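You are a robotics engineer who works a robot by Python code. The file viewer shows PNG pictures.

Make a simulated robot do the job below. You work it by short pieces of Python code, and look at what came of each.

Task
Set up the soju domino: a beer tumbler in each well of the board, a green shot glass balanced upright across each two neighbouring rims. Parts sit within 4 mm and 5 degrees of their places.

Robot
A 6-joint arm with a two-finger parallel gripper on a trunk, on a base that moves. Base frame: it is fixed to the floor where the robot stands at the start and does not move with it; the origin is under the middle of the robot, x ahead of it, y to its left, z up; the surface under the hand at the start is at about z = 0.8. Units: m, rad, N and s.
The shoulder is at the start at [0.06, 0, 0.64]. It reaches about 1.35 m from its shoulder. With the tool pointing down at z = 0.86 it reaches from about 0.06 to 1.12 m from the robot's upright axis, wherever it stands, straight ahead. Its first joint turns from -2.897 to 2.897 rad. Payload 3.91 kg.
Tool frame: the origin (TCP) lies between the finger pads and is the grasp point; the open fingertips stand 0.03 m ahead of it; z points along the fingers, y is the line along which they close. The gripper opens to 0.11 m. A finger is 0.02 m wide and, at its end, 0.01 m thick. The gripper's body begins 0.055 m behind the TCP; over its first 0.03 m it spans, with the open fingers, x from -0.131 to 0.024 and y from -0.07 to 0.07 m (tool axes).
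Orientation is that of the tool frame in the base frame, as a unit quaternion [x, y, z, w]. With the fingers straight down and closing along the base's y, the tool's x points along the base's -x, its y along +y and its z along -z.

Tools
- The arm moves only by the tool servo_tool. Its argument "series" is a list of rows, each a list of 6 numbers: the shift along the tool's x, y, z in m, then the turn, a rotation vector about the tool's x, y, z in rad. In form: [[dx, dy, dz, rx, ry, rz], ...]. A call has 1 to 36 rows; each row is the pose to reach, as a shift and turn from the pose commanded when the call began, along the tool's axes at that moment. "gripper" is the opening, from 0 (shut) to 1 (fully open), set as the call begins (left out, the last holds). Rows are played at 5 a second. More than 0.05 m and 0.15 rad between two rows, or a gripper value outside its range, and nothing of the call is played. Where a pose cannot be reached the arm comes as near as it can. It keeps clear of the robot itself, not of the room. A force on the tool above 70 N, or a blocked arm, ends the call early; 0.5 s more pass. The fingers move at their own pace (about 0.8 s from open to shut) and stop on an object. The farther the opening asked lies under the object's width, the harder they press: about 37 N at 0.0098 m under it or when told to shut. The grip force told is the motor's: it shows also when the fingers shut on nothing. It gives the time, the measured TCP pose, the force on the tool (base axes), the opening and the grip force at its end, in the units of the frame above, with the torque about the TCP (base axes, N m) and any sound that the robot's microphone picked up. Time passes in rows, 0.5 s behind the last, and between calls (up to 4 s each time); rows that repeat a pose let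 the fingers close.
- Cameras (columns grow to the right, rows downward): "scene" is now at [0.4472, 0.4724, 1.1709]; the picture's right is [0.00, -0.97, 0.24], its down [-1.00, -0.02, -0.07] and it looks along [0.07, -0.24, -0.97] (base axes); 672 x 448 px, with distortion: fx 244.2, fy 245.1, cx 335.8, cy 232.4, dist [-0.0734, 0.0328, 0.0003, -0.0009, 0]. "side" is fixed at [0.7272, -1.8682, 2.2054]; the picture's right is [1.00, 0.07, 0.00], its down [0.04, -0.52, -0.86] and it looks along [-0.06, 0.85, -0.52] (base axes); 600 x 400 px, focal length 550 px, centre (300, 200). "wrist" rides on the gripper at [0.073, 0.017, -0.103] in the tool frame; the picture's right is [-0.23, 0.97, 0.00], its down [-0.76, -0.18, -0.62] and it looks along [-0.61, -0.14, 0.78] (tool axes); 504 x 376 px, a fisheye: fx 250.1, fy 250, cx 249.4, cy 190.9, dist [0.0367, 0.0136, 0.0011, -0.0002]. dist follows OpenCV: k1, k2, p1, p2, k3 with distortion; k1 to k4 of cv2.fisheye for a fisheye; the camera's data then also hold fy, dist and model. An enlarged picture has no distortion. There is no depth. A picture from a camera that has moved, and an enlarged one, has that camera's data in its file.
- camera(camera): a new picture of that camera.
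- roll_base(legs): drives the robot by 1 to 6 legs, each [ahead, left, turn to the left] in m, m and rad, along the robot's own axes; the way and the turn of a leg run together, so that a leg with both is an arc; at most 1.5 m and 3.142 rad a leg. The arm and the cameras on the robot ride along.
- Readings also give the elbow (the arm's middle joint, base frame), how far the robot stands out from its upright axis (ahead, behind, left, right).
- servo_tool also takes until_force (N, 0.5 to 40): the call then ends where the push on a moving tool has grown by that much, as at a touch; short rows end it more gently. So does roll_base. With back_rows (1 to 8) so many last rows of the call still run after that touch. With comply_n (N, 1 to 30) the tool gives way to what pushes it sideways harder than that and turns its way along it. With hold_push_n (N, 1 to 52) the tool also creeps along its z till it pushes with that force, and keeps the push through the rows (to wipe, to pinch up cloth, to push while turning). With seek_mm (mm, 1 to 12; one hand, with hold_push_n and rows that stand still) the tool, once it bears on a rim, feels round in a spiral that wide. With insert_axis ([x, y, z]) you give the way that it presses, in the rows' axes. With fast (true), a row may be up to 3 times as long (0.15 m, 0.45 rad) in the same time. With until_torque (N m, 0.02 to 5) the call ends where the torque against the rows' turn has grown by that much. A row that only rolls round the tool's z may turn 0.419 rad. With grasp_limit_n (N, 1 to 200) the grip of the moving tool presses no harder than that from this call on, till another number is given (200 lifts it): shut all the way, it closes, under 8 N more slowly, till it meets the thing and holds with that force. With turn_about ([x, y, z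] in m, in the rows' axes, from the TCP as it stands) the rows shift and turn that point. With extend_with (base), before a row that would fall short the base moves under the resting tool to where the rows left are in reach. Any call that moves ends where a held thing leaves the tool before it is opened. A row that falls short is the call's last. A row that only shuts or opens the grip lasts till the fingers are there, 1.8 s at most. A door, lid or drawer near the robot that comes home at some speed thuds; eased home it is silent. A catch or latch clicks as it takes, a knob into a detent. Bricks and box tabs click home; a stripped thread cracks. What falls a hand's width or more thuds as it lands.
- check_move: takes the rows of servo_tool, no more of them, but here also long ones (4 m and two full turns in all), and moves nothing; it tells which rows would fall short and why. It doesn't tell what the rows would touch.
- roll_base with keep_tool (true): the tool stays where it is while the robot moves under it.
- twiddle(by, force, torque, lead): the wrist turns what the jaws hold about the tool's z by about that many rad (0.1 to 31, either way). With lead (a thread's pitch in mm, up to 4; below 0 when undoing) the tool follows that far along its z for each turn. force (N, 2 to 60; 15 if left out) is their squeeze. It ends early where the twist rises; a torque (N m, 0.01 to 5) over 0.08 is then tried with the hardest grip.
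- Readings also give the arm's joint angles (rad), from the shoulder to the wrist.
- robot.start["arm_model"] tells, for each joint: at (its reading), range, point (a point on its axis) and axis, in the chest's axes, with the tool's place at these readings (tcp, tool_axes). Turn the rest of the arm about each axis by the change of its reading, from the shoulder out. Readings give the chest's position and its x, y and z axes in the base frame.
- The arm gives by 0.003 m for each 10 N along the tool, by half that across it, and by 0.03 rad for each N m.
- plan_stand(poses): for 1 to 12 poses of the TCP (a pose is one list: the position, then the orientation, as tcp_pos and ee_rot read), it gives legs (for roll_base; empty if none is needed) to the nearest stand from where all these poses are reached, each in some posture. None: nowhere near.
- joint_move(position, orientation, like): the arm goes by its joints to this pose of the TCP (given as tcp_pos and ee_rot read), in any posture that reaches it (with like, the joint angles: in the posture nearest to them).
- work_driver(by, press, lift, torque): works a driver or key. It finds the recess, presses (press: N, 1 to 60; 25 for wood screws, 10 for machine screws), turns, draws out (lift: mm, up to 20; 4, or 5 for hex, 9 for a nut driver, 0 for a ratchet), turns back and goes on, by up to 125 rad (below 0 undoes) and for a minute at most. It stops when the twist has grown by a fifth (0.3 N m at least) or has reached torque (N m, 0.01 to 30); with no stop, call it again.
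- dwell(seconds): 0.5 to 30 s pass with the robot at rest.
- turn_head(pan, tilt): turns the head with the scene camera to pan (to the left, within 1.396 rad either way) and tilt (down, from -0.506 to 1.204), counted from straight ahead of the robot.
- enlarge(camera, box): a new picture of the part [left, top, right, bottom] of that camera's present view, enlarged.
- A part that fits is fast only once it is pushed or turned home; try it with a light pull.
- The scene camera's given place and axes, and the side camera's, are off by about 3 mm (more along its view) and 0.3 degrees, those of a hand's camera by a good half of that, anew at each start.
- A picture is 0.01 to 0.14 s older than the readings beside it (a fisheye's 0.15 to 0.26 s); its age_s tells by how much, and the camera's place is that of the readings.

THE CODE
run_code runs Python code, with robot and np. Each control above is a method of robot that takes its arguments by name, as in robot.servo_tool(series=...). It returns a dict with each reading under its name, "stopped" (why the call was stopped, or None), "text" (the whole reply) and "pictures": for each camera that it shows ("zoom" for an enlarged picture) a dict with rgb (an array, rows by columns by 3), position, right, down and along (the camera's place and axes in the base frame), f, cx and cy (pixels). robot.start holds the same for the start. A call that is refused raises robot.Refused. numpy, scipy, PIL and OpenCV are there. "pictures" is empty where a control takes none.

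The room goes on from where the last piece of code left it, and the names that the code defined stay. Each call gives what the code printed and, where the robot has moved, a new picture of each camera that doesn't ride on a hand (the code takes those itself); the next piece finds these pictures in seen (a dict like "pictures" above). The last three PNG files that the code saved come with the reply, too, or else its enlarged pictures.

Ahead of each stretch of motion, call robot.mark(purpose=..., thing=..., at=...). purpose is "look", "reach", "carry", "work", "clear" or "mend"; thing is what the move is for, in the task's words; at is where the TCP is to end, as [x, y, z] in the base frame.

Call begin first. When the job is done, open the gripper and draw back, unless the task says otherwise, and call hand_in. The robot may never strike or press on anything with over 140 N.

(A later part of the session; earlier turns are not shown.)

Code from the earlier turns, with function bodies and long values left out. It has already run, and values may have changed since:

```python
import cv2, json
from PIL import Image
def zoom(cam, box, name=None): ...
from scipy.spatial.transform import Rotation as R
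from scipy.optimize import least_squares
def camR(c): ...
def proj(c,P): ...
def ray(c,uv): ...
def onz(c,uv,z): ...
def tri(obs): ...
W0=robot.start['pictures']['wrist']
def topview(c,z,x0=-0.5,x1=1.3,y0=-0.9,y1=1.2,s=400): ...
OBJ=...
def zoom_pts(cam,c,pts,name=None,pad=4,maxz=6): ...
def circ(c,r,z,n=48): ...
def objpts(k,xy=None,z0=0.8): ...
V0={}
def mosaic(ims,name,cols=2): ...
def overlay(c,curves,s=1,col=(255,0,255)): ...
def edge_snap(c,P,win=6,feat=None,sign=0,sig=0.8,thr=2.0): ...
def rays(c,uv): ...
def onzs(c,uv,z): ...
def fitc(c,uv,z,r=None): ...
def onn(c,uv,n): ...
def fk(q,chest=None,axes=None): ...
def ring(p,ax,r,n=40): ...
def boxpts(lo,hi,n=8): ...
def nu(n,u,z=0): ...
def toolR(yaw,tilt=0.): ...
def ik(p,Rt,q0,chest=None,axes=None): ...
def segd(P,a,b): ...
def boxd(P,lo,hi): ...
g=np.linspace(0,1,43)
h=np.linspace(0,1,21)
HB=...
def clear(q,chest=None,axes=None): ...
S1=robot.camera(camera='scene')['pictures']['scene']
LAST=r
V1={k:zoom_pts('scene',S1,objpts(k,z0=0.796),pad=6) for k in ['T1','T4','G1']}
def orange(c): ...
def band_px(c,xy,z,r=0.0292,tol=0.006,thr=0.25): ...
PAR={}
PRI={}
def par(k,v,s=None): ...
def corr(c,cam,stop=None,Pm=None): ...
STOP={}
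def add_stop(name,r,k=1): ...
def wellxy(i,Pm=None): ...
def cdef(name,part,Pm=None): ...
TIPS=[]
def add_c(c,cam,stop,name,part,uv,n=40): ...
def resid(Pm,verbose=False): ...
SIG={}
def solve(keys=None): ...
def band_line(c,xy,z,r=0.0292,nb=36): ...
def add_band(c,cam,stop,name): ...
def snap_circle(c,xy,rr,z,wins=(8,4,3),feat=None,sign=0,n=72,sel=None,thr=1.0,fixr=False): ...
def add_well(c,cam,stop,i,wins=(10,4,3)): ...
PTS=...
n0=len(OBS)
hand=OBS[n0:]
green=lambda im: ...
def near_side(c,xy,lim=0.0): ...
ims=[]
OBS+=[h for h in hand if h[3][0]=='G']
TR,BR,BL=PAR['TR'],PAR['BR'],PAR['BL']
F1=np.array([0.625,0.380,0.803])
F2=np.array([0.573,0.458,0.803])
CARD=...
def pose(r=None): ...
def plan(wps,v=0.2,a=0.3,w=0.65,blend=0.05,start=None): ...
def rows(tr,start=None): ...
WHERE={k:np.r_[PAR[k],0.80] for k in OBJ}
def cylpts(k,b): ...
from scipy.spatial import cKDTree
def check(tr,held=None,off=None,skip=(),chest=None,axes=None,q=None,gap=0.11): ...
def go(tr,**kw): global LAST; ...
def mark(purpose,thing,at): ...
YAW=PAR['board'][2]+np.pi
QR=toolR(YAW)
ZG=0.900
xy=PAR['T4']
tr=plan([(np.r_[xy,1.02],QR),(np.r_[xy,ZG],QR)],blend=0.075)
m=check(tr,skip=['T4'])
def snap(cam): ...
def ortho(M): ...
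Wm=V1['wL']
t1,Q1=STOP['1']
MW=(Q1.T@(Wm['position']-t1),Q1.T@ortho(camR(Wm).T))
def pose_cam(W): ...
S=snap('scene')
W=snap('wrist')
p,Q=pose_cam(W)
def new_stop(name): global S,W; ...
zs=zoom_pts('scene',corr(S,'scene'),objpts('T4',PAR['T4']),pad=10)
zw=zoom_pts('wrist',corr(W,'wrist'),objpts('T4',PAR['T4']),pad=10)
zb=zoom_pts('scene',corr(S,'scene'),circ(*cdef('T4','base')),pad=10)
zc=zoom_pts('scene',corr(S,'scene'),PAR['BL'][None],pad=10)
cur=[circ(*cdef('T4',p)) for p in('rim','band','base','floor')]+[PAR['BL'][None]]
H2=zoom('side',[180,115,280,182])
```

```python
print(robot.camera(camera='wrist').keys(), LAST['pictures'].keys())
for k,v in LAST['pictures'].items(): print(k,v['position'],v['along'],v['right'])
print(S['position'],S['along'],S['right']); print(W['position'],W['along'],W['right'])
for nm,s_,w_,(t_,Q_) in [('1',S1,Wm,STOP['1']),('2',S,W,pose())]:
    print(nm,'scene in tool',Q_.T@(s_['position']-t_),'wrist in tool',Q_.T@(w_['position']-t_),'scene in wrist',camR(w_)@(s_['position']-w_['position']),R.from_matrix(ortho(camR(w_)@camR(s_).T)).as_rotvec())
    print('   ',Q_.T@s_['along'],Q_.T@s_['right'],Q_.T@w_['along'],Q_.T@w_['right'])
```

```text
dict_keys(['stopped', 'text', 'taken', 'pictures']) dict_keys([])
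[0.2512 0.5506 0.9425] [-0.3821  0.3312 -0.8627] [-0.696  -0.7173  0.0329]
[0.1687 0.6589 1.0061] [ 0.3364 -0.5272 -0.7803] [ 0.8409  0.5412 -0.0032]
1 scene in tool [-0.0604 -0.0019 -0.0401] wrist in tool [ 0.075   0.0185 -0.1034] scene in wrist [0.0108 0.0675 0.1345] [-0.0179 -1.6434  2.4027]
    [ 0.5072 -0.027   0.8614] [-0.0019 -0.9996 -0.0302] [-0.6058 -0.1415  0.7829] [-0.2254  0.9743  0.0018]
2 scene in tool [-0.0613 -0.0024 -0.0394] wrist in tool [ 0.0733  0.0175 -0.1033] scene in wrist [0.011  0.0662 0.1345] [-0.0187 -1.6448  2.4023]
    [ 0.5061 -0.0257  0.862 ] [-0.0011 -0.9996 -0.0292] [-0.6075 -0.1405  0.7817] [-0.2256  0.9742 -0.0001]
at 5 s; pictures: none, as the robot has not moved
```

```python
RAW={'1':(STOP['1'],S1,Wm),'2':(pose(),S,W)}
MOUNT={}
for cam,j in (('scene',1),('wrist',2)):
    MOUNT[cam]=(np.mean([v[0][1].T@(v[j]['position']-v[0][0]) for v in RAW.values()],0),ortho(np.mean([v[0][1].T@camR(v[j]).T for v in RAW.values()],0)))
def fuse(name,verbose=True):
    (t,Q),s_,w_=RAW[name]; Qs=[Q]+[ortho(camR(c).T)@MOUNT[k][1].T for k,c in(('scene',s_),('wrist',w_))]
    Qm=ortho(np.mean(Qs,0)); ts=[t]+[c['position']-Qm@MOUNT[k][0] for k,c in(('scene',s_),('wrist',w_))]
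    STOP[name]=(np.mean(ts,0),Qm); PAR.pop('s_'+name,None); par('s_'+name,np.zeros(6),np.array([.0005]*3+[.001]*3))
    if verbose: print('stop',name,STOP[name][0],'spread mm',np.round((np.array(ts)-STOP[name][0]).ravel()*1e3,1))
for k in RAW: fuse(k)
def tpose(stop,Pm=None):
    Pm=PAR if Pm is None else Pm; t,Q=STOP[stop]; s=Pm['s_'+stop]
    return t+s[:3],R.from_rotvec(s[3:]).as_matrix()@Q
def corr(c,cam,stop=None,Pm=None):
    Pm=PAR if Pm is None else Pm
    pos,M=c['position'],camR(c).T
    if stop=='tool': pos,M=MOUNT[cam]
    elif stop=='0':
        s=Pm['s_0']; pos=pos+s[:3]; M=R.from_rotvec(s[3:]).as_matrix()@M
    elif stop is not None:
        t,Q=tpose(stop,Pm); pos=t+Q@MOUNT[cam][0]; M=Q@MOUNT[cam][1]
    e=Pm['c_'+cam]; pos=pos+M@e[:3]; M=M@R.from_rotvec(e[3:]).as_matrix()
    d=dict(c); d['position']=pos; d['right'],d['down'],d['along']=M.T
    return d
PRI['s_0']=(np.zeros(6),np.array([.001]*3+[.002]*3))
def resid(Pm,verbose=False):
    out=[]
    for c,cam,stop,name,part,uv in OBS:
        cc=corr(c,cam,stop,Pm); xy,rr,z=cdef(name,part,Pm)
        P=onzs(cc,uv,z); e=np.linalg.norm(P[:,:2]-xy,axis=1)-rr
        s=(0.0003 if cam=='side' else 0.00012)*np.sqrt(len(uv)/3)*(3 if len(uv)<=12 else 1)
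        out.append(e/s)
        if verbose and (verbose is True or stop==verbose): print(cam,stop,name,part,len(uv),'mean %.2f rms %.2f mm'%(e.mean()*1e3,np.sqrt((e**2).mean())*1e3))
    for c,cam,stop,name,uv in PTS:
        cc=corr(c,cam,stop,Pm); P=Pm[name]; e=(proj(cc,P)[0]-uv)/c['f']*((P-cc['position'])@cc['along'])
        out.append(e/(0.0015 if cam=='side' else 0.0004))
        if verbose and (verbose is True or stop==verbose): print(cam,stop,name,e*1e3)
    for c,cam,stop,sg,uv in TIPS:
        cc=corr(c,cam,'tool',Pm); P=Pm['tip']*sg; e=(proj(cc,P)[0]-uv)/c['f']*((P-cc['position'])@cc['along'])
        out.append(e/0.0004)
        if verbose is True: print('tip',cam,sg,e*1e3)
    for k,(m,s) in PRI.items(): out.append((Pm[k]-m)/s)
    return np.concatenate(out)
def new_stop(name):
    global S,W,CUR
    S=snap('scene'); W=snap('wrist'); RAW[name]=(pose(),S,W); fuse(name); CUR=name
OBS[:]=[o for o in OBS if not(o[3][0]=='T' and o[4]=='base')]
uv1=add_band(zs,'scene','2','T4'); uv2=add_band(zw,'wrist','2','T4')
add_c(zb,'scene','2','T4','base',np.array([(176,632),(196,604),(249,568),(311,552),(343,550),(375,553),(406,562),(435,574),(462,591),(486,612),(504,636),(505,808),(470,857),(430,883),(360,900),(290,896),(230,870),(185,825)])-[0,504])
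add_c(zb,'scene','2','T4','floor',np.array([(153,760),(170,685),(215,630),(275,599),(340,590),(383,595),(440,617),(490,657),(518,702),(529,765),(508,845),(460,897),(413,920),(340,931),(258,913),(200,870),(165,818)])-[0,504])
PTS+=[(zc,'scene','2','BL',(1015-672,730-504)),(zw,'wrist','2','BL',(1098-672,99))]
print(solve()); resid(PAR,'2')
for k in PAR: print(k,PAR[k],SIG[k])
t,Q=tpose('2'); print('T4 in tool',Q.T@(np.r_[PAR['T4'],0.908]-t))
cur=[circ(*cdef('T4',p)) for p in('rim','band','base','floor')]+[PAR['BL'][None]]
mosaic([overlay(corr(zs,'scene','2'),cur),overlay(corr(zw,'wrist','2'),cur),overlay(corr(zb,'scene','2'),cur),overlay(zs,[uv1])],'a.png')
```

```text
stop 1 [0.3313 0.4932 1.1257] spread mm [ 0.5 -0.3 -0.1  0.   0.   0.2 -0.5  0.3 -0.1]
stop 2 [0.2091 0.5944 0.9029] spread mm [-0.2  0.5  0.1 -0.   0.  -0.2  0.2 -0.5  0.1]
68.13287690819394
scene 2 T4 band 36 mean -0.02 rms 0.14 mm
wrist 2 T4 band 33 mean -0.01 rms 0.13 mm
scene 2 T4 base 18 mean -0.00 rms 0.26 mm
scene 2 T4 floor 17 mean 0.05 rms 0.16 mm
scene 2 BL [0.209  0.0168]
wrist 2 BL [0.0091 0.1421]
c_scene [ 0.0003 -0.0032 -0.0054 -0.0007  0.0056  0.    ] [0.0002 0.0005 0.0007 0.001  0.001  0.0011]
c_side [-0.0003 -0.0029  0.0025 -0.0008  0.001   0.0019] [0.0025 0.0016 0.0041 0.0006 0.0009 0.0007]
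c_wrist [ 0.0004  0.0003  0.0016  0.0003 -0.0044  0.0001] [0.0002 0.0006 0.0007 0.0017 0.0013 0.0015]
s_0 [ 0.0005 -0.0002  0.0003  0.0007  0.0006 -0.0007] [0.0006 0.0005 0.0004 0.0011 0.001  0.001 ]
zt [0.798] [0.001]
Tband [0.1014 0.0297] [0.0003 0.0001]
Trim [0.1107 0.0298] [0.0003 0.0001]
Tbase [0.0242] [0.0001]
Tfloor [0.01   0.0225] [0.0003 0.    ]
Grim [0.0554 0.024 ] [0.0004 0.0001]
Gbase [0.0192] [0.0003]
board [ 0.5296  0.0285 -0.7736  0.0629  0.8225  0.0267] [0.0007 0.0009 0.0014 0.0001 0.0009 0.0001]
tip [0.0096 0.0554 0.0305] [0.0002 0.0002 0.0008]
T1 [0.3223 0.2341] [0.0005 0.0006]
T2 [0.6659 0.4437] [0.0007 0.0006]
T3 [0.7049 0.2403] [0.0008 0.0008]
T4 [0.2097 0.5952] [0.0004 0.0004]
G1 [0.2049 0.403 ] [0.0005 0.0005]
G2 [0.6555 0.5951] [0.0008 0.0007]
G3 [0.81   0.3234] [0.001  0.0009]
TR [0.5854 0.363  1.0646] [0.0012 0.0011 0.0012]
BR [0.4543 0.2905 0.8053] [0.0006 0.0008 0.0014]
BL [0.2526 0.6585 0.8034] [0.0005 0.0005 0.0011]
Gfloor [0.012 0.016] [0.01 0.01]
s_1 [-0.0003 -0.0001  0.0001  0.0001  0.0002  0.0004] [0.0004 0.0004 0.0004 0.0008 0.0008 0.0009]
s_2 [ 0.0002  0.0001 -0.0003 -0.0009  0.0006 -0.    ] [0.0004 0.0004 0.0004 0.0009 0.0009 0.001 ]
T4 in tool [ 0.0002  0.0008 -0.0054]
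at 5 s; pictures: a.png
```

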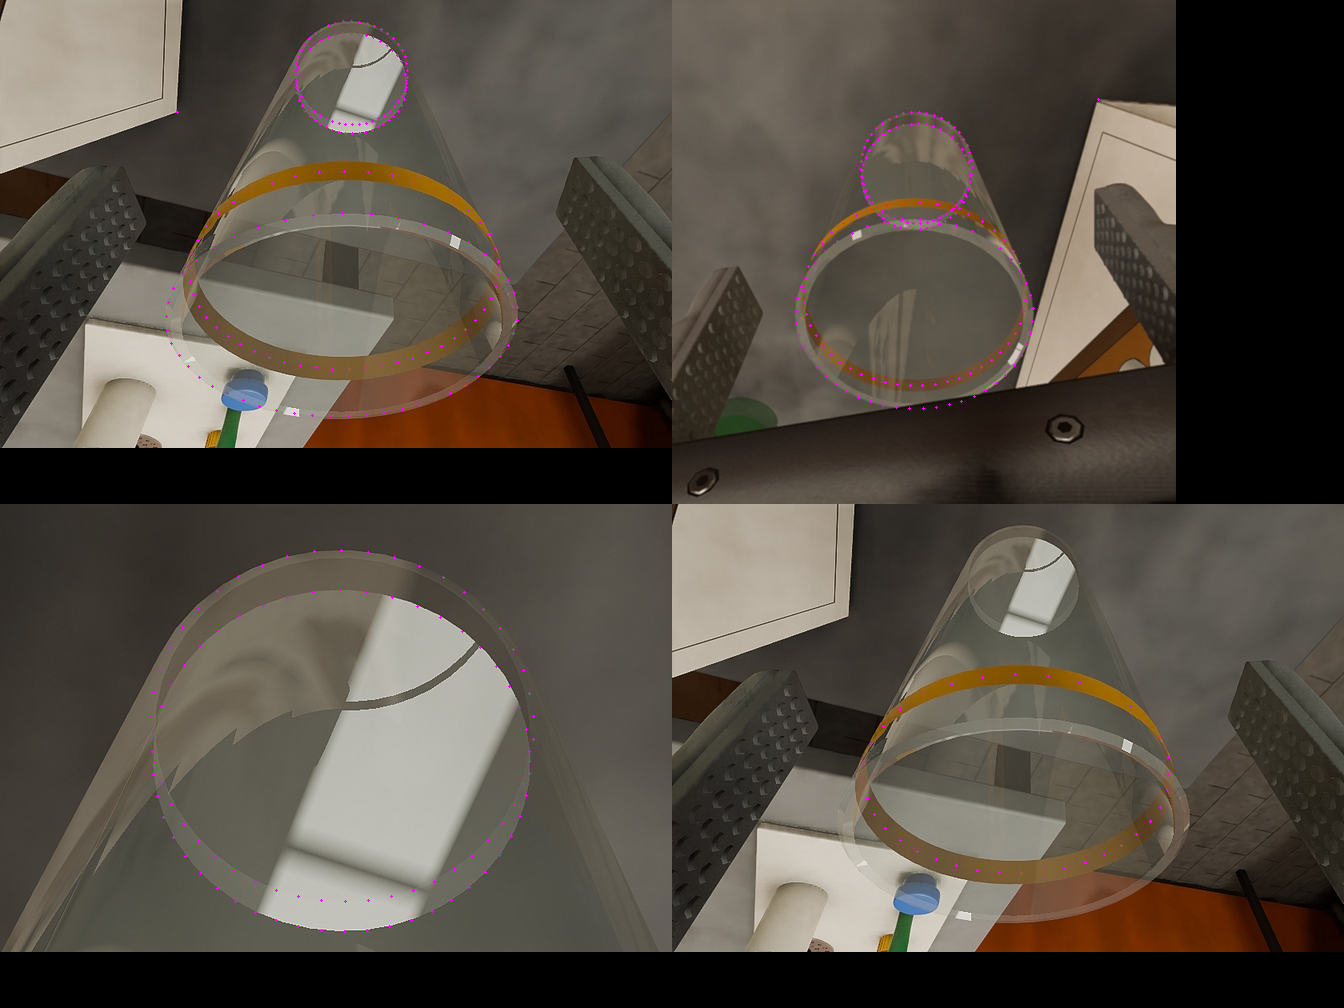

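```python
CMD=tr[-1]
def go(tr,start=None,**kw):
    global LAST,CMD
    rw=rows(tr,start)
    LAST=robot.servo_tool(series=rw,**kw)
    CMD=(CMD[0]+CMD[1]@np.array(rw[-1][:3]),CMD[1]@R.from_rotvec(rw[-1][3:]).as_matrix())
    report(tr[-1]); return LAST
def report(tg=None):
    p,Q=pose(); print('t',LAST['time'],'stopped',LAST['stopped'],'tcp',p,'F',LAST['wrist_force'],'T',LAST['torque'],'gap',LAST['finger_gap'],LAST['grip_force'])
    if tg is not None: print('  err mm',np.round((p-tg[0])*1e3,1),'rot',R.from_matrix(Q@tg[1].T).as_rotvec())
    print('  meas-cmd',np.round((p-CMD[0])*1e3,1),R.from_matrix(Q@CMD[1].T).as_rotvec())
    ex=[l for l in LAST['text'].split('\n') if l.split(':')[0] not in robot.start and not l.startswith('joints allow')]
    if ex: print('  ',ex)
def grip(g,**kw):
    global LAST
    LAST=robot.servo_tool(series=[[0,0,0,0,0,0]],gripper=g,**kw); report()
mark('reach','beer tumbler',pose()[0]); grip(0.0,grasp_limit_n=18)
new_stop('3')
def held_circle(k,part,x,n=72):
    """x: rim centre in tool (3), tilt about tool x,y"""
    s=PAR[k[0]+part]; Hh=PAR[k[0]+'rim'][0]; hz,rr=(0,s[0]) if part=='base' else s
    return circ((0,0),rr,Hh-hz,n)@R.from_rotvec([x[3],x[4],0]).as_matrix().T+x[:3]
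def held_res(k,part,x,c,uv):
    s=PAR[k[0]+part]; Hh=PAR[k[0]+'rim'][0]; hz,rr=(0,s[0]) if part=='base' else s
    Q=R.from_rotvec([x[3],x[4],0]).as_matrix(); o=Q.T@(c['position']-x[:3]); d=rays(c,uv)@Q
    P=o+d*((Hh-hz-o[2])/d[:,2])[:,None]; return np.linalg.norm(P[:,:2],axis=1)-rr
def held_fit(k,x0,name='a.png',wins=(0.002,0.001,0.0006)):
    x=np.array(x0,float); St,Wt=corr(S,'scene','tool'),corr(W,'wrist','tool')
    allp=np.vstack([held_circle(k,p,x) for p in('rim','base')]); bp=np.vstack([held_circle(k,p,x) for p in('floor','base')])
    zs=corr(zoom_pts('scene',St,allp,pad=10),'scene','tool'); zw=corr(zoom_pts('wrist',Wt,allp,pad=8),'wrist','tool')
    zb=corr(zoom_pts('scene',St,bp,pad=14),'scene','tool'); zbw=corr(zoom_pts('wrist',Wt,bp,pad=14),'wrist','tool')
    fixed=[]
    if k[0]=='T':
        for c in (zs,zw):
            P=held_circle(k,'band',x).mean(0); fixed.append((c,'band',band_line(c,P[:2],P[2],PAR['Tband'][1])))
        x[:3]=least_squares(lambda y:np.concatenate([held_res(k,p,np.r_[y,x[3:]],c,uv) for c,p,uv in fixed])/2e-4,x[:3],loss='soft_l1',x_scale=1e-3).x
    todo=[(zb,'floor',-1),(zbw,'floor',-1)]+([(zs,'rim',0),(zw,'rim',0)] if k[0]=='G' else [])
    for wn in wins:
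        ob=list(fixed)
        for c,p,sg in todo:
            P=held_circle(k,p,x); px=wn*c['f']/((P.mean(0)-c['position'])@c['along'])
            uv,_=edge_snap(c,P,max(px,2),None,sg,sig=1.0,thr=0.8); ob.append((c,p,uv))
        s=least_squares(lambda y:np.concatenate([held_res(k,p,y,c,uv) for c,p,uv in ob if len(uv)])/1.5e-4,x,loss='cauchy',x_scale=[1e-3]*3+[1e-2]*2); x=s.x
    base=held_circle(k,'base',x).mean(0)
    print('held',k,'rim',np.round(x[:3]*1e3,2),'tilt deg',np.round(np.degrees(x[3:]),2),'base',np.round(base*1e3,2),'med res mm',round(np.median(np.abs(s.fun))*0.15,3))
    cur=[held_circle(k,p,x,48) for p in('rim','floor','base')]
    if name: mosaic([overlay(c,cur) for c in(zs,zw,zb,zbw)],name)
    return x,base
HX,HBASE=held_fit('T4',[0,0,-0.006,0,0])
```

```text
t 7.8 stopped None tcp [0.2091 0.5951 0.9028] F [-0.2, 0.0, 1.4] T [-0.01, -0.05, -0.01] gap 0.0597 16.2
  meas-cmd [-1.6 -0.4  2.8] [-0.0026 -0.0011  0.0024]
   ['mean force: [-0.08, -0.04, 0.05]']
stop 3 [0.2093 0.5945 0.9027] spread mm [-0.2  0.6  0.1 -0.  -0.  -0.3  0.2 -0.6  0.1]
held T4 rim [ 0.45  0.38 -5.5 ] tilt deg [0.07 0.12] base [  0.67   0.24 105.23] med res mm 0.131
at 8 s; pictures: scene, side, a.png
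```

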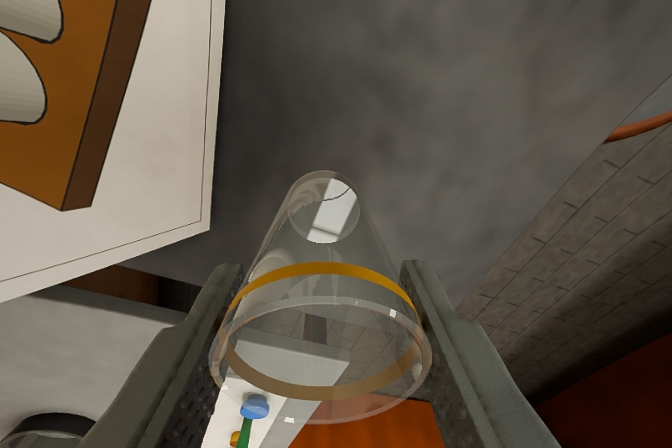

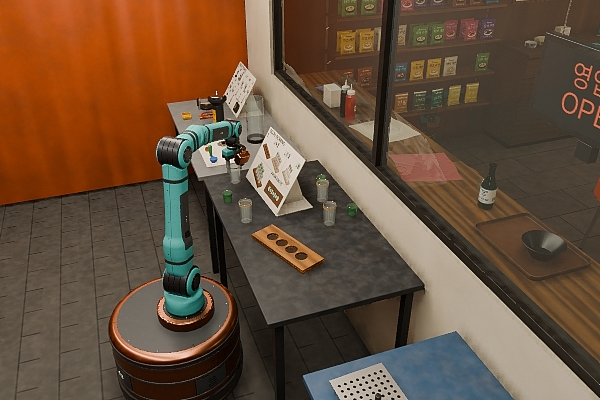

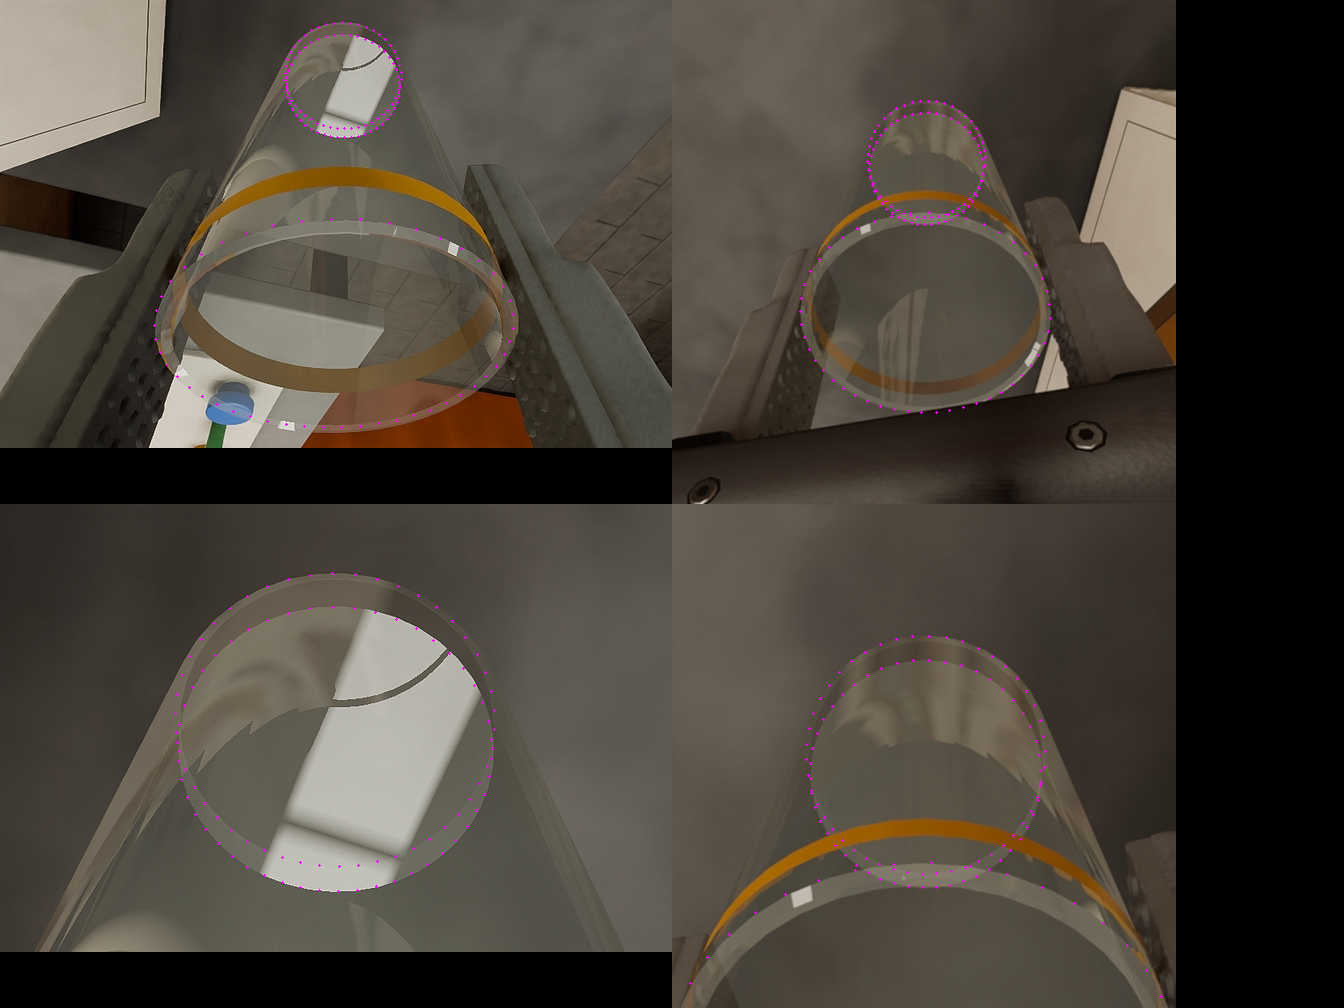

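```python
def here():
    return STOP[CUR]
p,Q=here(); w=wellxy(3); ZP=0.8225+0.012+0.105
tr=plan([(np.r_[p[:2],1.0],QR),(np.r_[0.375,0.285,1.03],QR),(np.r_[w,0.995],QR),(np.r_[w,ZP],QR)],blend=[0.07,0.15,0.045],start=here())
m=check(tr,held='T4',off=0.105,gap=0.06)
print(robot.check_move(series=rows(tr,here()))['text'])
if min(v[0] for v in m.values())>0.02:
    mark('carry','beer tumbler',np.r_[w,0.917]); go(tr,here())
    new_stop('4'); HX,HBASE=held_fit('T4',HX)
```

```text
27 rows {'hand-card': (0.057, 0), 'held-card': (0.046, 0), 'held-T1': (0.024, 12)} [ 0.07 -0.08  0.    1.9  -0.    1.32  0.71]
every row is in reach
t 14.6 stopped None tcp [ 0.5965 -0.0379  0.9369] F [0.2, 1.8, -0.5] T [0.0, 0.04, 0.02] gap 0.0597 16.2
  err mm [-0.6 -0.5 -2.6] rot [0.0089 0.0007 0.0032]
  meas-cmd [-0.4 -0.4  2.2] [0.0057 0.0003 0.0057]
stop 4 [ 0.5963 -0.0384  0.9368] spread mm [ 0.2  0.5  0.1 -0.6  0.2 -0.2  0.5 -0.6  0. ]
held T4 rim [ 0.38  0.49 -5.37] tilt deg [0.13 0.1 ] base [  0.58   0.25 105.37] med res mm 0.122
at 15 s; pictures: scene, side, a.png
```

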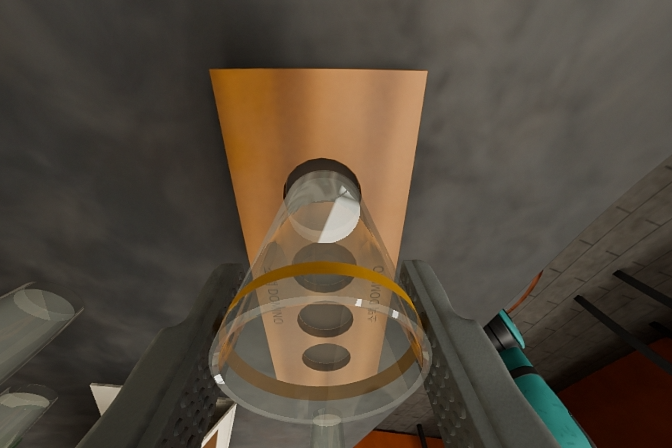

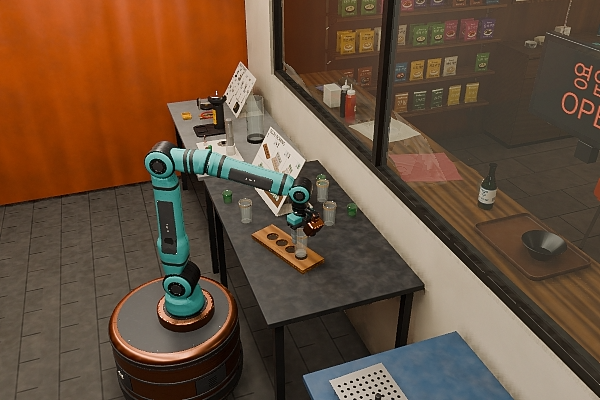

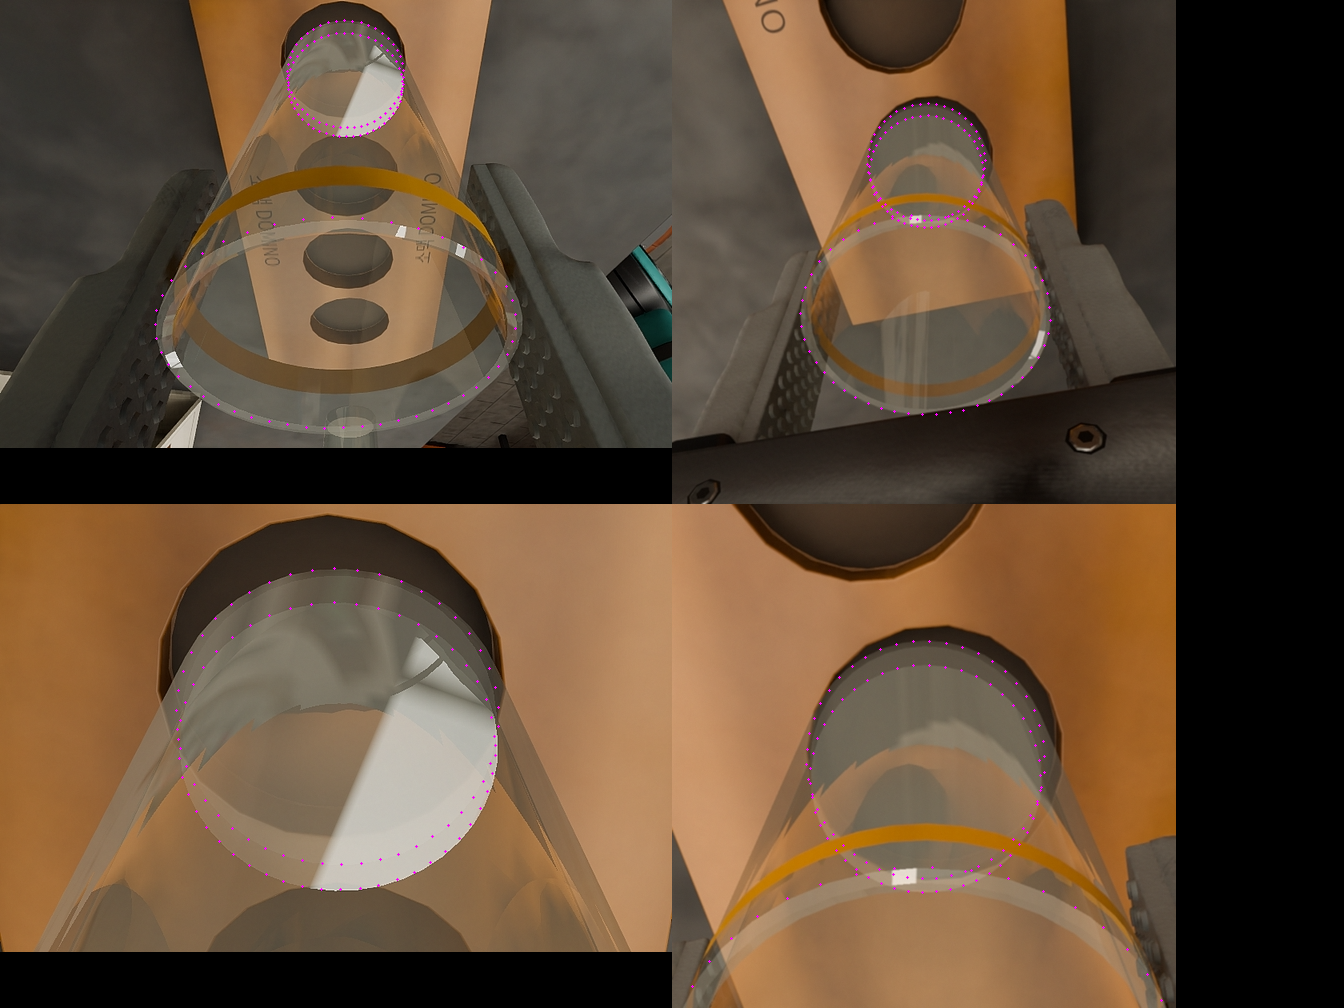

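```python
ims=[]
for cam,c,ws in (('scene',S,[3,2,1,0]),('wrist',W,[3,2])):
    for i in ws:
        zc=zoom_pts(cam,corr(c,cam,CUR),circ(*cdef('well',i)),pad=8)
        uv=add_well(zc,cam,CUR,i,wins=(16,6,4)); ims.append(overlay(zc,[uv]))
print(solve()); resid(PAR,CUR)
for k in ['c_scene','c_wrist','c_side','zt','board','s_'+CUR,'Trim','T1','T2','T3']: print(k,PAR[k],SIG[k])
mosaic(ims,'a.png',3)
HX,HBASE=held_fit('T4',HX,None)
t,Q=tpose(CUR); print('base',t+Q@HBASE,'rim',t+Q@HX[:3],'well',wellxy(3))
```

```text
90.13606739533003
scene 4 well 3 55 mean 0.08 rms 0.16 mm
scene 4 well 2 57 mean 0.11 rms 0.19 mm
scene 4 well 1 70 mean 0.04 rms 0.14 mm
scene 4 well 0 71 mean 0.01 rms 0.13 mm
wrist 4 well 3 56 mean -0.06 rms 0.16 mm
wrist 4 well 2 72 mean -0.04 rms 0.18 mm
c_scene [ 0.0001 -0.0032 -0.0053  0.0002  0.006  -0.0001] [0.0002 0.0004 0.0007 0.0008 0.0009 0.0009]
c_wrist [ 0.0002  0.0004  0.0018  0.001  -0.0035 -0.001 ] [0.0002 0.0005 0.0007 0.0013 0.001  0.0011]
c_side [ 0.0017 -0.0025 -0.0001 -0.0007  0.0005  0.0013] [0.0019 0.0015 0.0025 0.0006 0.0007 0.0006]
zt [0.7976] [0.0009]
board [ 0.5305  0.0283 -0.7725  0.063   0.8221  0.0268] [0.0004 0.0004 0.0009 0.0001 0.0009 0.    ]
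s_4 [-0.0004  0.      0.     -0.0003 -0.0005 -0.0005] [0.0004 0.0004 0.0003 0.0009 0.0009 0.0008]
Trim [0.1108 0.0299] [0.0003 0.    ]
T1 [0.3227 0.2339] [0.0004 0.0004]
T2 [0.6665 0.4441] [0.0005 0.0004]
T3 [0.7058 0.2404] [0.0005 0.0005]
held T4 rim [ 0.36  0.34 -5.22] tilt deg [0.1  0.15] base [  0.64   0.14 105.63] med res mm 0.079
base [ 0.5955 -0.0369  0.8312] rim [ 0.596  -0.0379  0.942 ] well [ 0.5981 -0.0377]
at 15 s; pictures: none, as the robot has not moved
```

```python
ims=[]
for o in OBS:
    if o[2]=='4' and (o[1],o[4]) in [('scene',3),('scene',1),('wrist',3),('wrist',2)]:
        xy,rr,z=cdef('well',o[4]); ims.append(overlay(corr(o[0],o[1],'4'),[circ(xy,rr,z),circ(xy,rr,z-0.010)]))
mosaic(ims,'b.png')
```

```text
at 15 s; pictures: b.png
```

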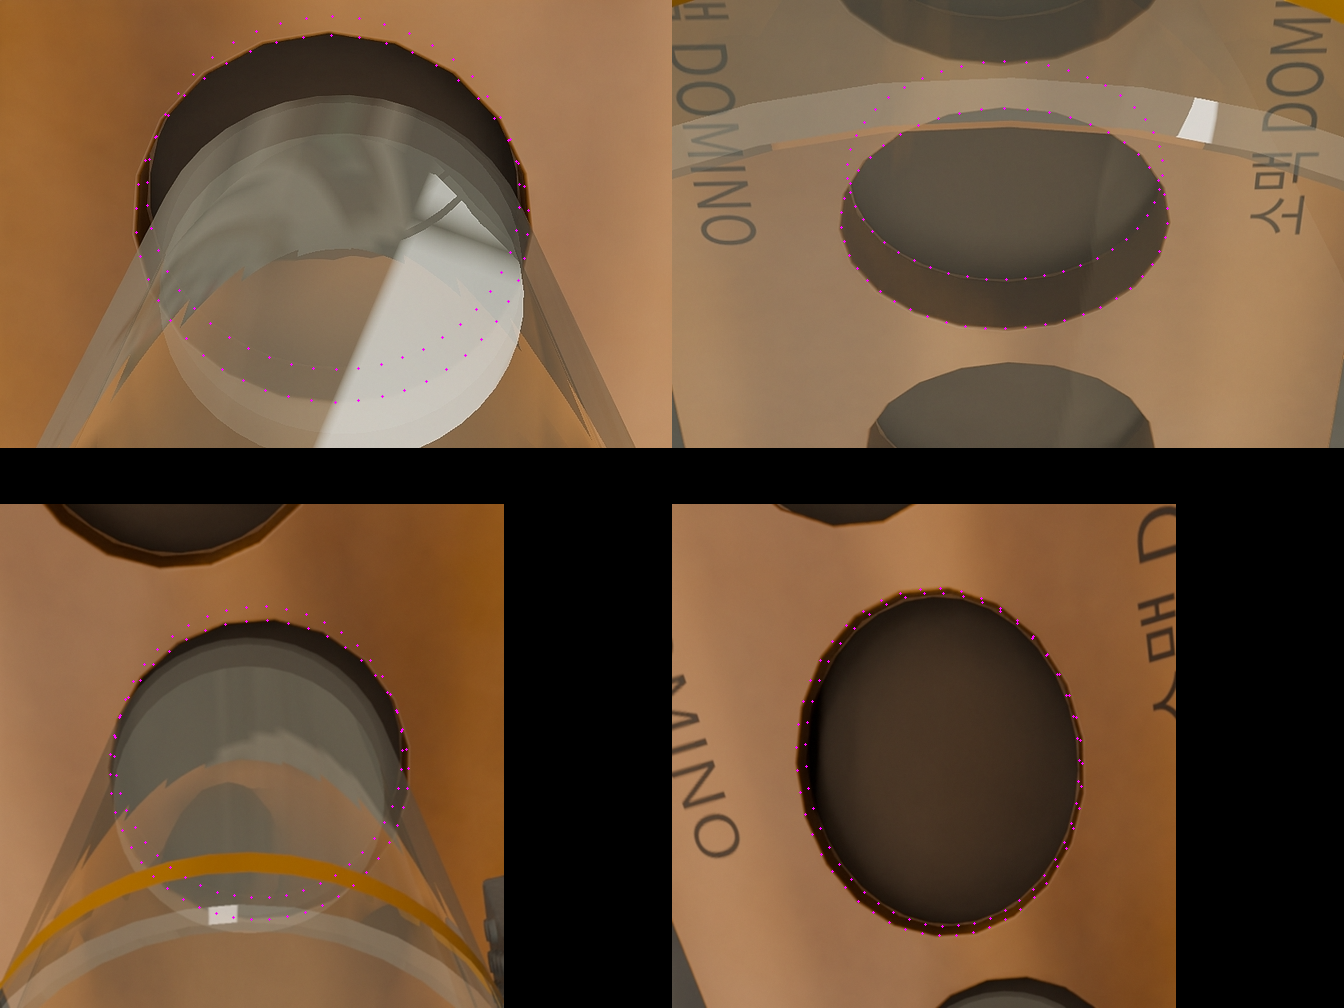

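```python
def set_rows(target,hx,hbase,over=0.001,fine=0.003):
    """rows that bring the held glass's base to target, upright"""
    t,Q=tpose(CUR); ax=Q@(hbase-hx[:3]); ax/=np.linalg.norm(ax)
    rv=np.cross(ax,[0,0,-1.]); b0=t+Q@hbase; d=np.array(target)-b0; Hh=-d[2]
    zs=[]; z=0
    while z<Hh+over-1e-5:
        left=Hh-z; st=0.002 if not zs else float(np.clip((left-fine)*0.45,0.001,0.005)); z=min(z+min(st,max(left*0.5,0.001)),Hh+over); zs.append(z)
    tr=[]
    for i,z in enumerate(zs):
        f=min((i+1)/2,1); Qn=R.from_rotvec(rv*f).as_matrix()@Q; b=b0+np.r_[d[:2]*f,-z]; tr.append((b-Qn@hbase,Qn))
    print('correction mm',np.round(d*1e3,1),'turn',rv,len(tr),'rows'); return tr,(t,Q)
ZW=PAR['board'][4]-0.010
tr,st=set_rows(np.r_[wellxy(3),ZW],HX,HBASE)
mark('carry','beer tumbler',tr[-1][0]); go(tr,st,until_force=4)
new_stop('5'); HX,HBASE=held_fit('T4',HX)
t,Q=tpose(CUR); print('base',t+Q@HBASE,'rim',t+Q@HX[:3],'well',wellxy(3),ZW)
```

```text
correction mm [  2.6  -0.7 -19.1] turn [-0.0087 -0.0044 -0.    ] 11 rows
t 17.1 stopped None tcp [ 0.5977 -0.0369  0.9168] F [1.0, -0.1, -0.2] T [-0.08, 0.0, 0.0] gap 0.0597 15.6
  err mm [-0.5  1.2  0.1] rot [ 0.0035 -0.0003  0.0012]
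  meas-cmd [-1.3  0.5  2.2] [0.0085 0.0007 0.0057]
stop 5 [ 0.5982 -0.0379  0.9166] spread mm [-0.5  1.   0.2  0.   0.4 -0.   0.4 -1.3 -0.2]
held T4 rim [ 0.86  0.48 -5.48] tilt deg [ 0.18 -0.15] base [  0.58   0.13 105.37] med res mm 0.079
base [ 0.5982 -0.0372  0.8112] rim [ 0.5979 -0.0369  0.9221] well [ 0.5981 -0.0377] 0.8121055861037314
at 17 s; pictures: scene, side, a.png
```

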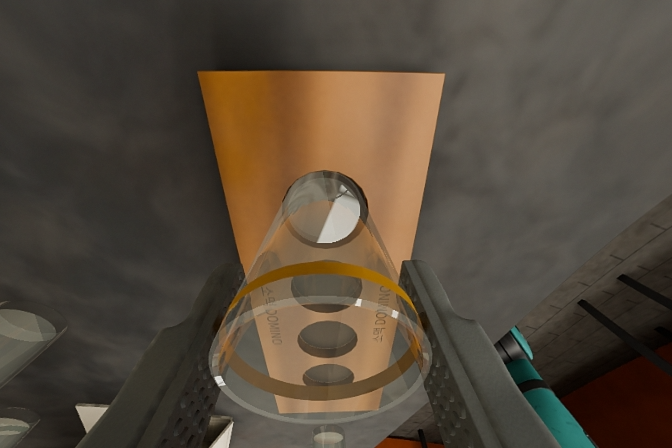

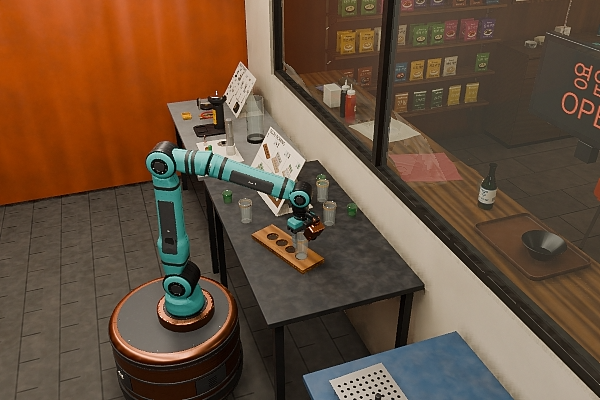

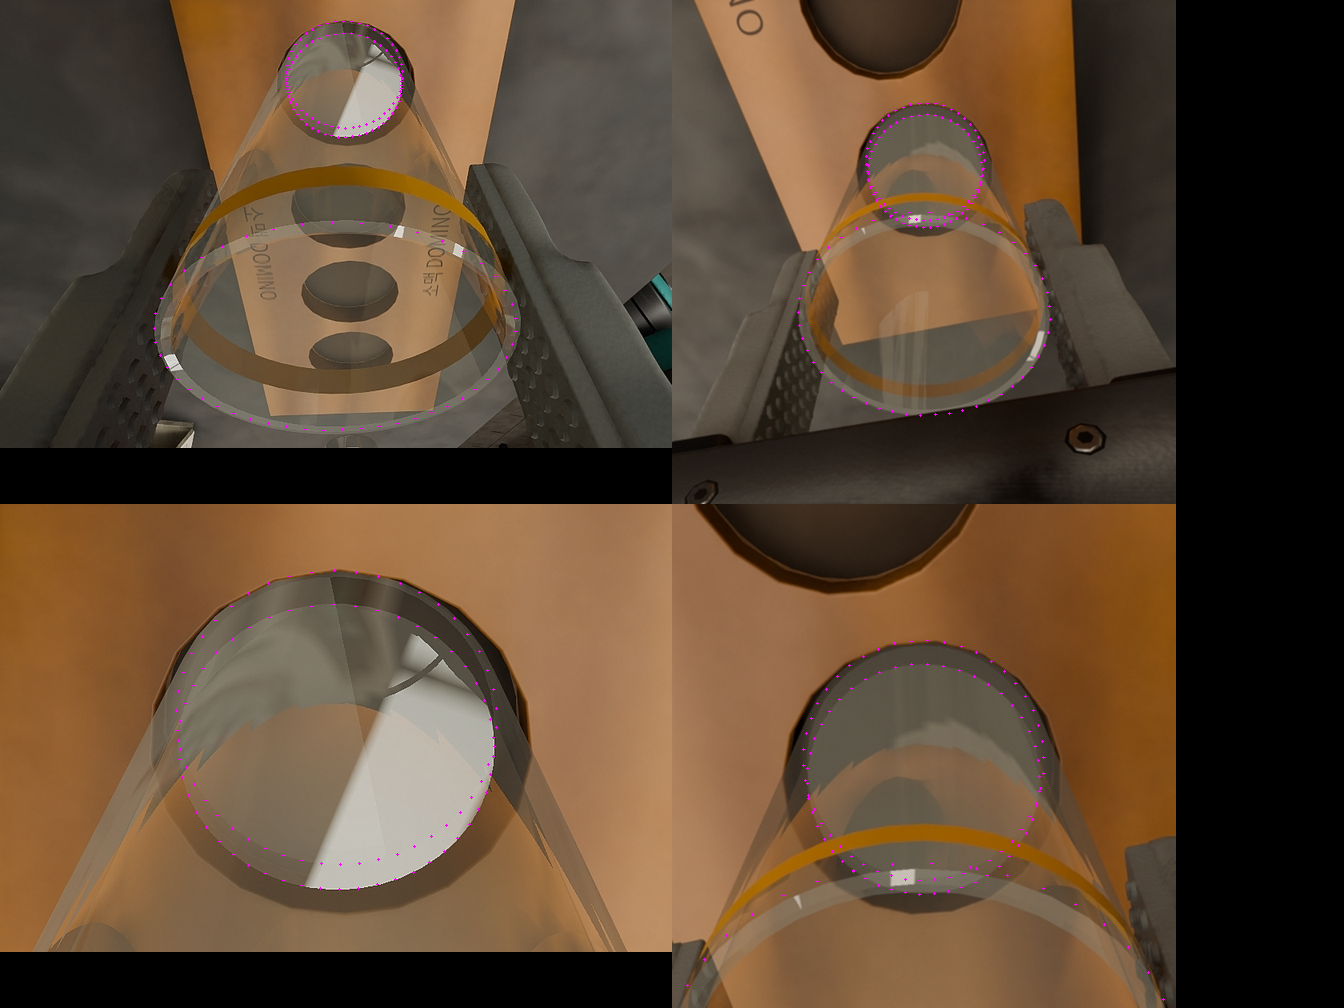

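```python
def see_wells(spec,wins=(16,6,4)):
    for cam,ws in spec.items():
        c=S if cam=='scene' else W
        for i in ws:
            zc=zoom_pts(cam,corr(c,cam,CUR),circ(*cdef('well',i)),pad=8); add_well(zc,cam,CUR,i,wins=wins)
see_wells(dict(scene=[3,2,1],wrist=[3,2])); solve(['s_'+CUR,'board']); resid(PAR,CUR)
t,Q=tpose(CUR); b=t+Q@HBASE; ZW=PAR['board'][4]-0.010; print('base',b,'well',wellxy(3),ZW)
OPEN=0.78
def cstart():
    return (here()[0],CMD[1])
if abs(b[2]-ZW)<0.001:
    mark('clear','beer tumbler',np.r_[t[:2],0.98]); grip(OPEN)
    new_stop('6'); HX,HBASE=held_fit('T4',HX,None); WHERE['T4']=np.r_[wellxy(3),ZW]
    p,Q=here(); xy=PAR['T1']; ZG=0.902
    tr=plan([(np.r_[p[:2],1.0],QR),(np.r_[xy,0.99],QR),(np.r_[xy,ZG],QR)],blend=[0.045,0.045],start=cstart())
    m=check(tr,skip=['T4','T1'],gap=0.086)
    if min(v[0] for v in m.values())>0.02:
        mark('reach','beer tumbler',tr[-1][0]); go(tr,cstart())
        new_stop('7'); HX,HBASE=held_fit('T1',[0,0,-0.006,0,0])
```

```text
scene 5 well 3 70 mean 0.15 rms 0.28 mm
scene 5 well 2 51 mean 0.10 rms 0.25 mm
scene 5 well 1 69 mean 0.01 rms 0.16 mm
wrist 5 well 3 66 mean -0.15 rms 0.28 mm
wrist 5 well 2 72 mean -0.15 rms 0.38 mm
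base [ 0.5984 -0.0371  0.8115] well [ 0.5981 -0.0376] 0.8121092706340068
t 17.8 stopped None tcp [ 0.5987 -0.0366  0.9161] F [0.0, 0.3, -0.3] T [0.01, 0.02, 0.0] gap 0.0854 0.0
  meas-cmd [-0.3  0.8  1.5] [ 0.0067  0.0014 -0.0033]
   ['mean force: [0.01, -0.26, -0.15]']
stop 6 [ 0.5983 -0.0376  0.916 ] spread mm [ 0.4  1.   0.1  0.  -0.1 -0.3 -0.4 -0.9  0.1]
held T4 rim [ 0.7   0.32 -6.51] tilt deg [ 0.25 -0.1 ] base [  0.5   -0.16 104.34] med res mm 0.077
19 rows {} [-0.73 -0.4   0.    2.23  0.    1.31  1.5 ]
t 21.9 stopped None tcp [0.3225 0.2345 0.9029] F [0.2, 0.6, 0.5] T [0.0, 0.0, 0.02] gap 0.0854 0.0
  err mm [-0.2  0.6  0.9] rot [ 0.0019 -0.0008  0.0032]
  meas-cmd [-0.9  0.4  2.2] [ 0.0019 -0.0008  0.0032]
stop 7 [0.322  0.234  0.9038] spread mm [ 0.5  0.5 -0.9 -0.2 -0.2  0.1 -0.3 -0.3  0.8]
held T1 rim [-0.13  0.7  -3.13] tilt deg [ 0.13 -0.04] base [ -0.2    0.45 107.71] med res mm 0.193
at 22 s; pictures: scene, side, a.png
```

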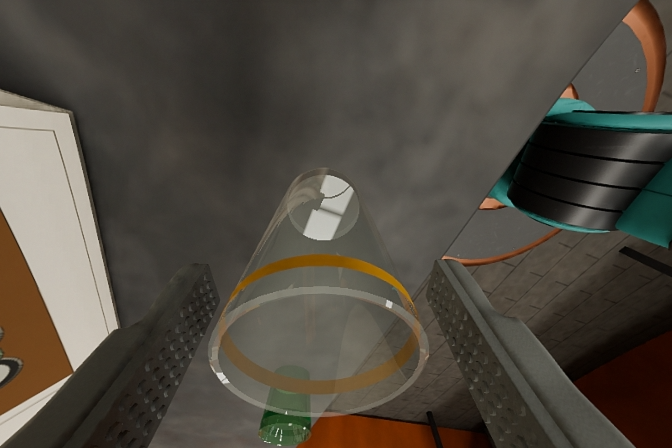

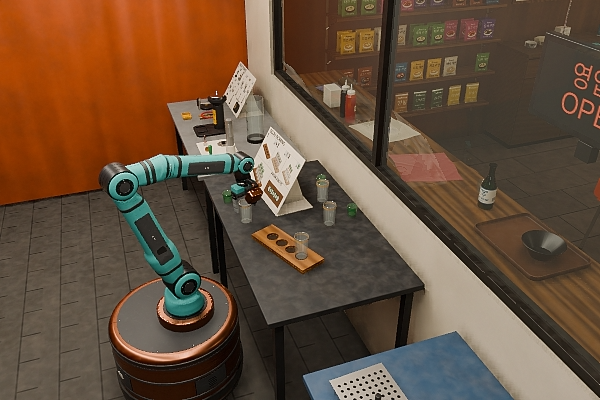

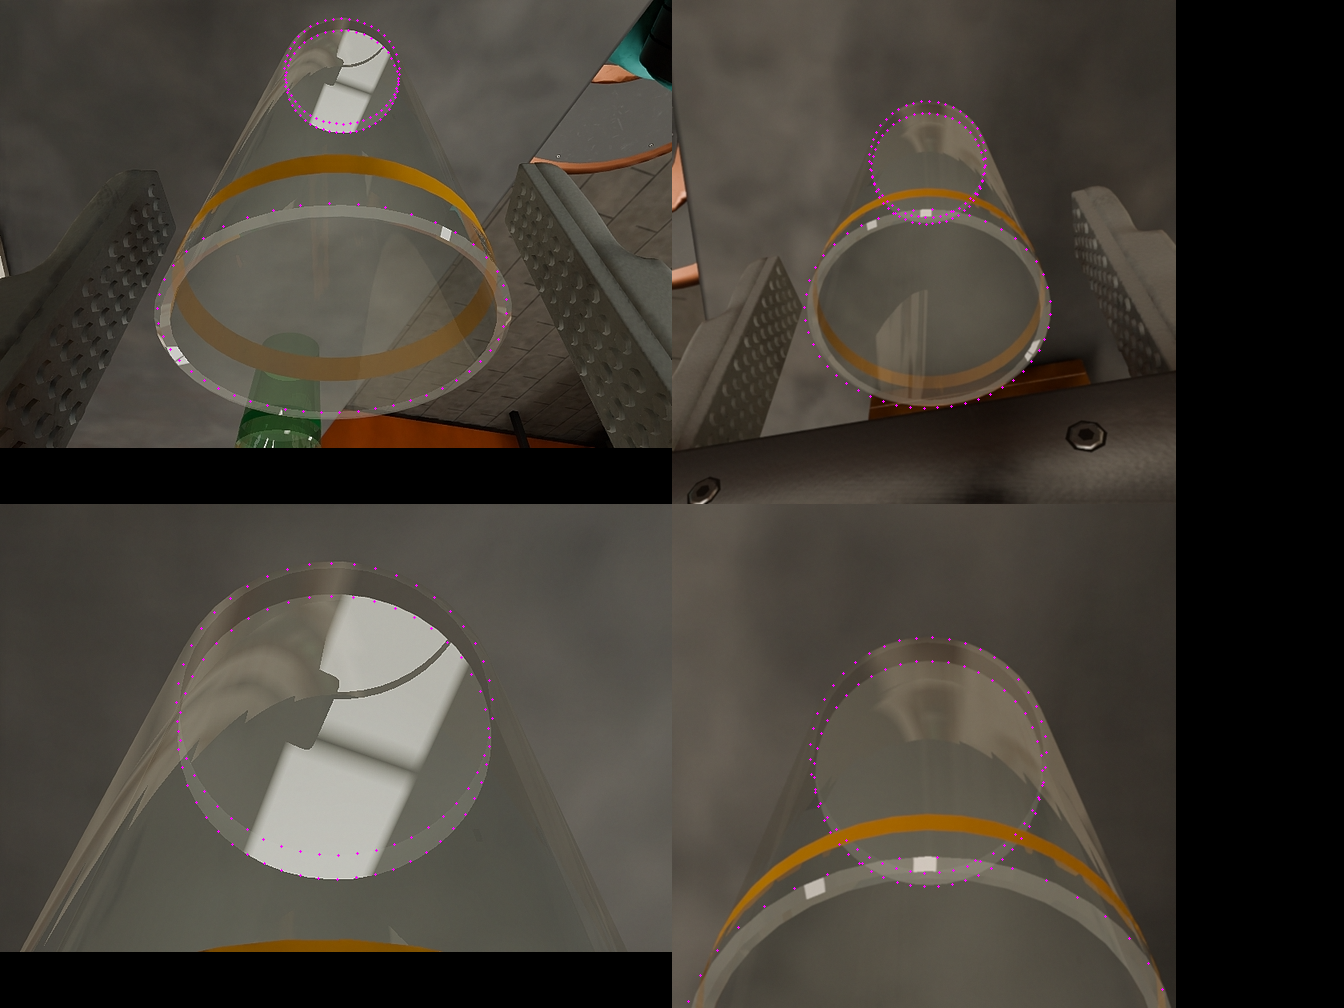

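```python
import time
new_stop('7'); HX,HBASE=held_fit('T1',HX,None)
ROWD=QR[:,0]
mark('reach','beer tumbler',here()[0]); grip(0.0)
p,Q=here(); w=wellxy(2); ZP=PAR['board'][4]+0.010+HBASE[2]
tr=plan([(np.r_[p[:2],0.98],QR),(np.r_[w,0.98]+ROWD*0.012,QR),(np.r_[w,ZP]+ROWD*0.001,QR)],blend=[0.06,0.036],start=cstart())
m=check(tr,held='T1',off=HBASE[2],gap=0.06)
if 0.057<LAST['finger_gap']<0.062:
    mark('carry','beer tumbler',np.r_[w,0.917]); go(tr,cstart())
```

```text
stop 7 [0.322  0.234  0.9038] spread mm [ 0.5  0.5 -0.9 -0.2 -0.2  0.1 -0.3 -0.3  0.8]
held T1 rim [-0.14  0.71 -3.14] tilt deg [ 0.15 -0.01] base [ -0.16   0.42 107.7 ] med res mm 0.202
t 23.8 stopped None tcp [0.3223 0.2342 0.9025] F [0.1, 0.4, -0.4] T [0.04, 0.03, 0.03] gap 0.0586 18.2
  meas-cmd [-1.1  0.1  1.8] [-0.0003  0.0045  0.005 ]
   ['mean force: [0.16, 0.0, -0.04]']
15 rows {'hand-T4': (0.023, 14), 'held-T4': (0.007, 14)} [-0.02 -0.16  0.    1.98 -0.    1.32  0.79]
t 27.1 stopped None tcp [0.5532 0.0075 0.9394] F [0.1, 0.3, -2.5] T [0.01, -0.02, -0.01] gap 0.0586 18.3
  err mm [ 0.9  0.5 -0.4] rot [-0.0011  0.0026  0.005 ]
  meas-cmd [-0.6  0.5  2.7] [-0.0011  0.0026  0.005 ]
at 27 s; pictures: scene, side, 125_zoom.png, 126_zoom.png, 127_zoom.png
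```

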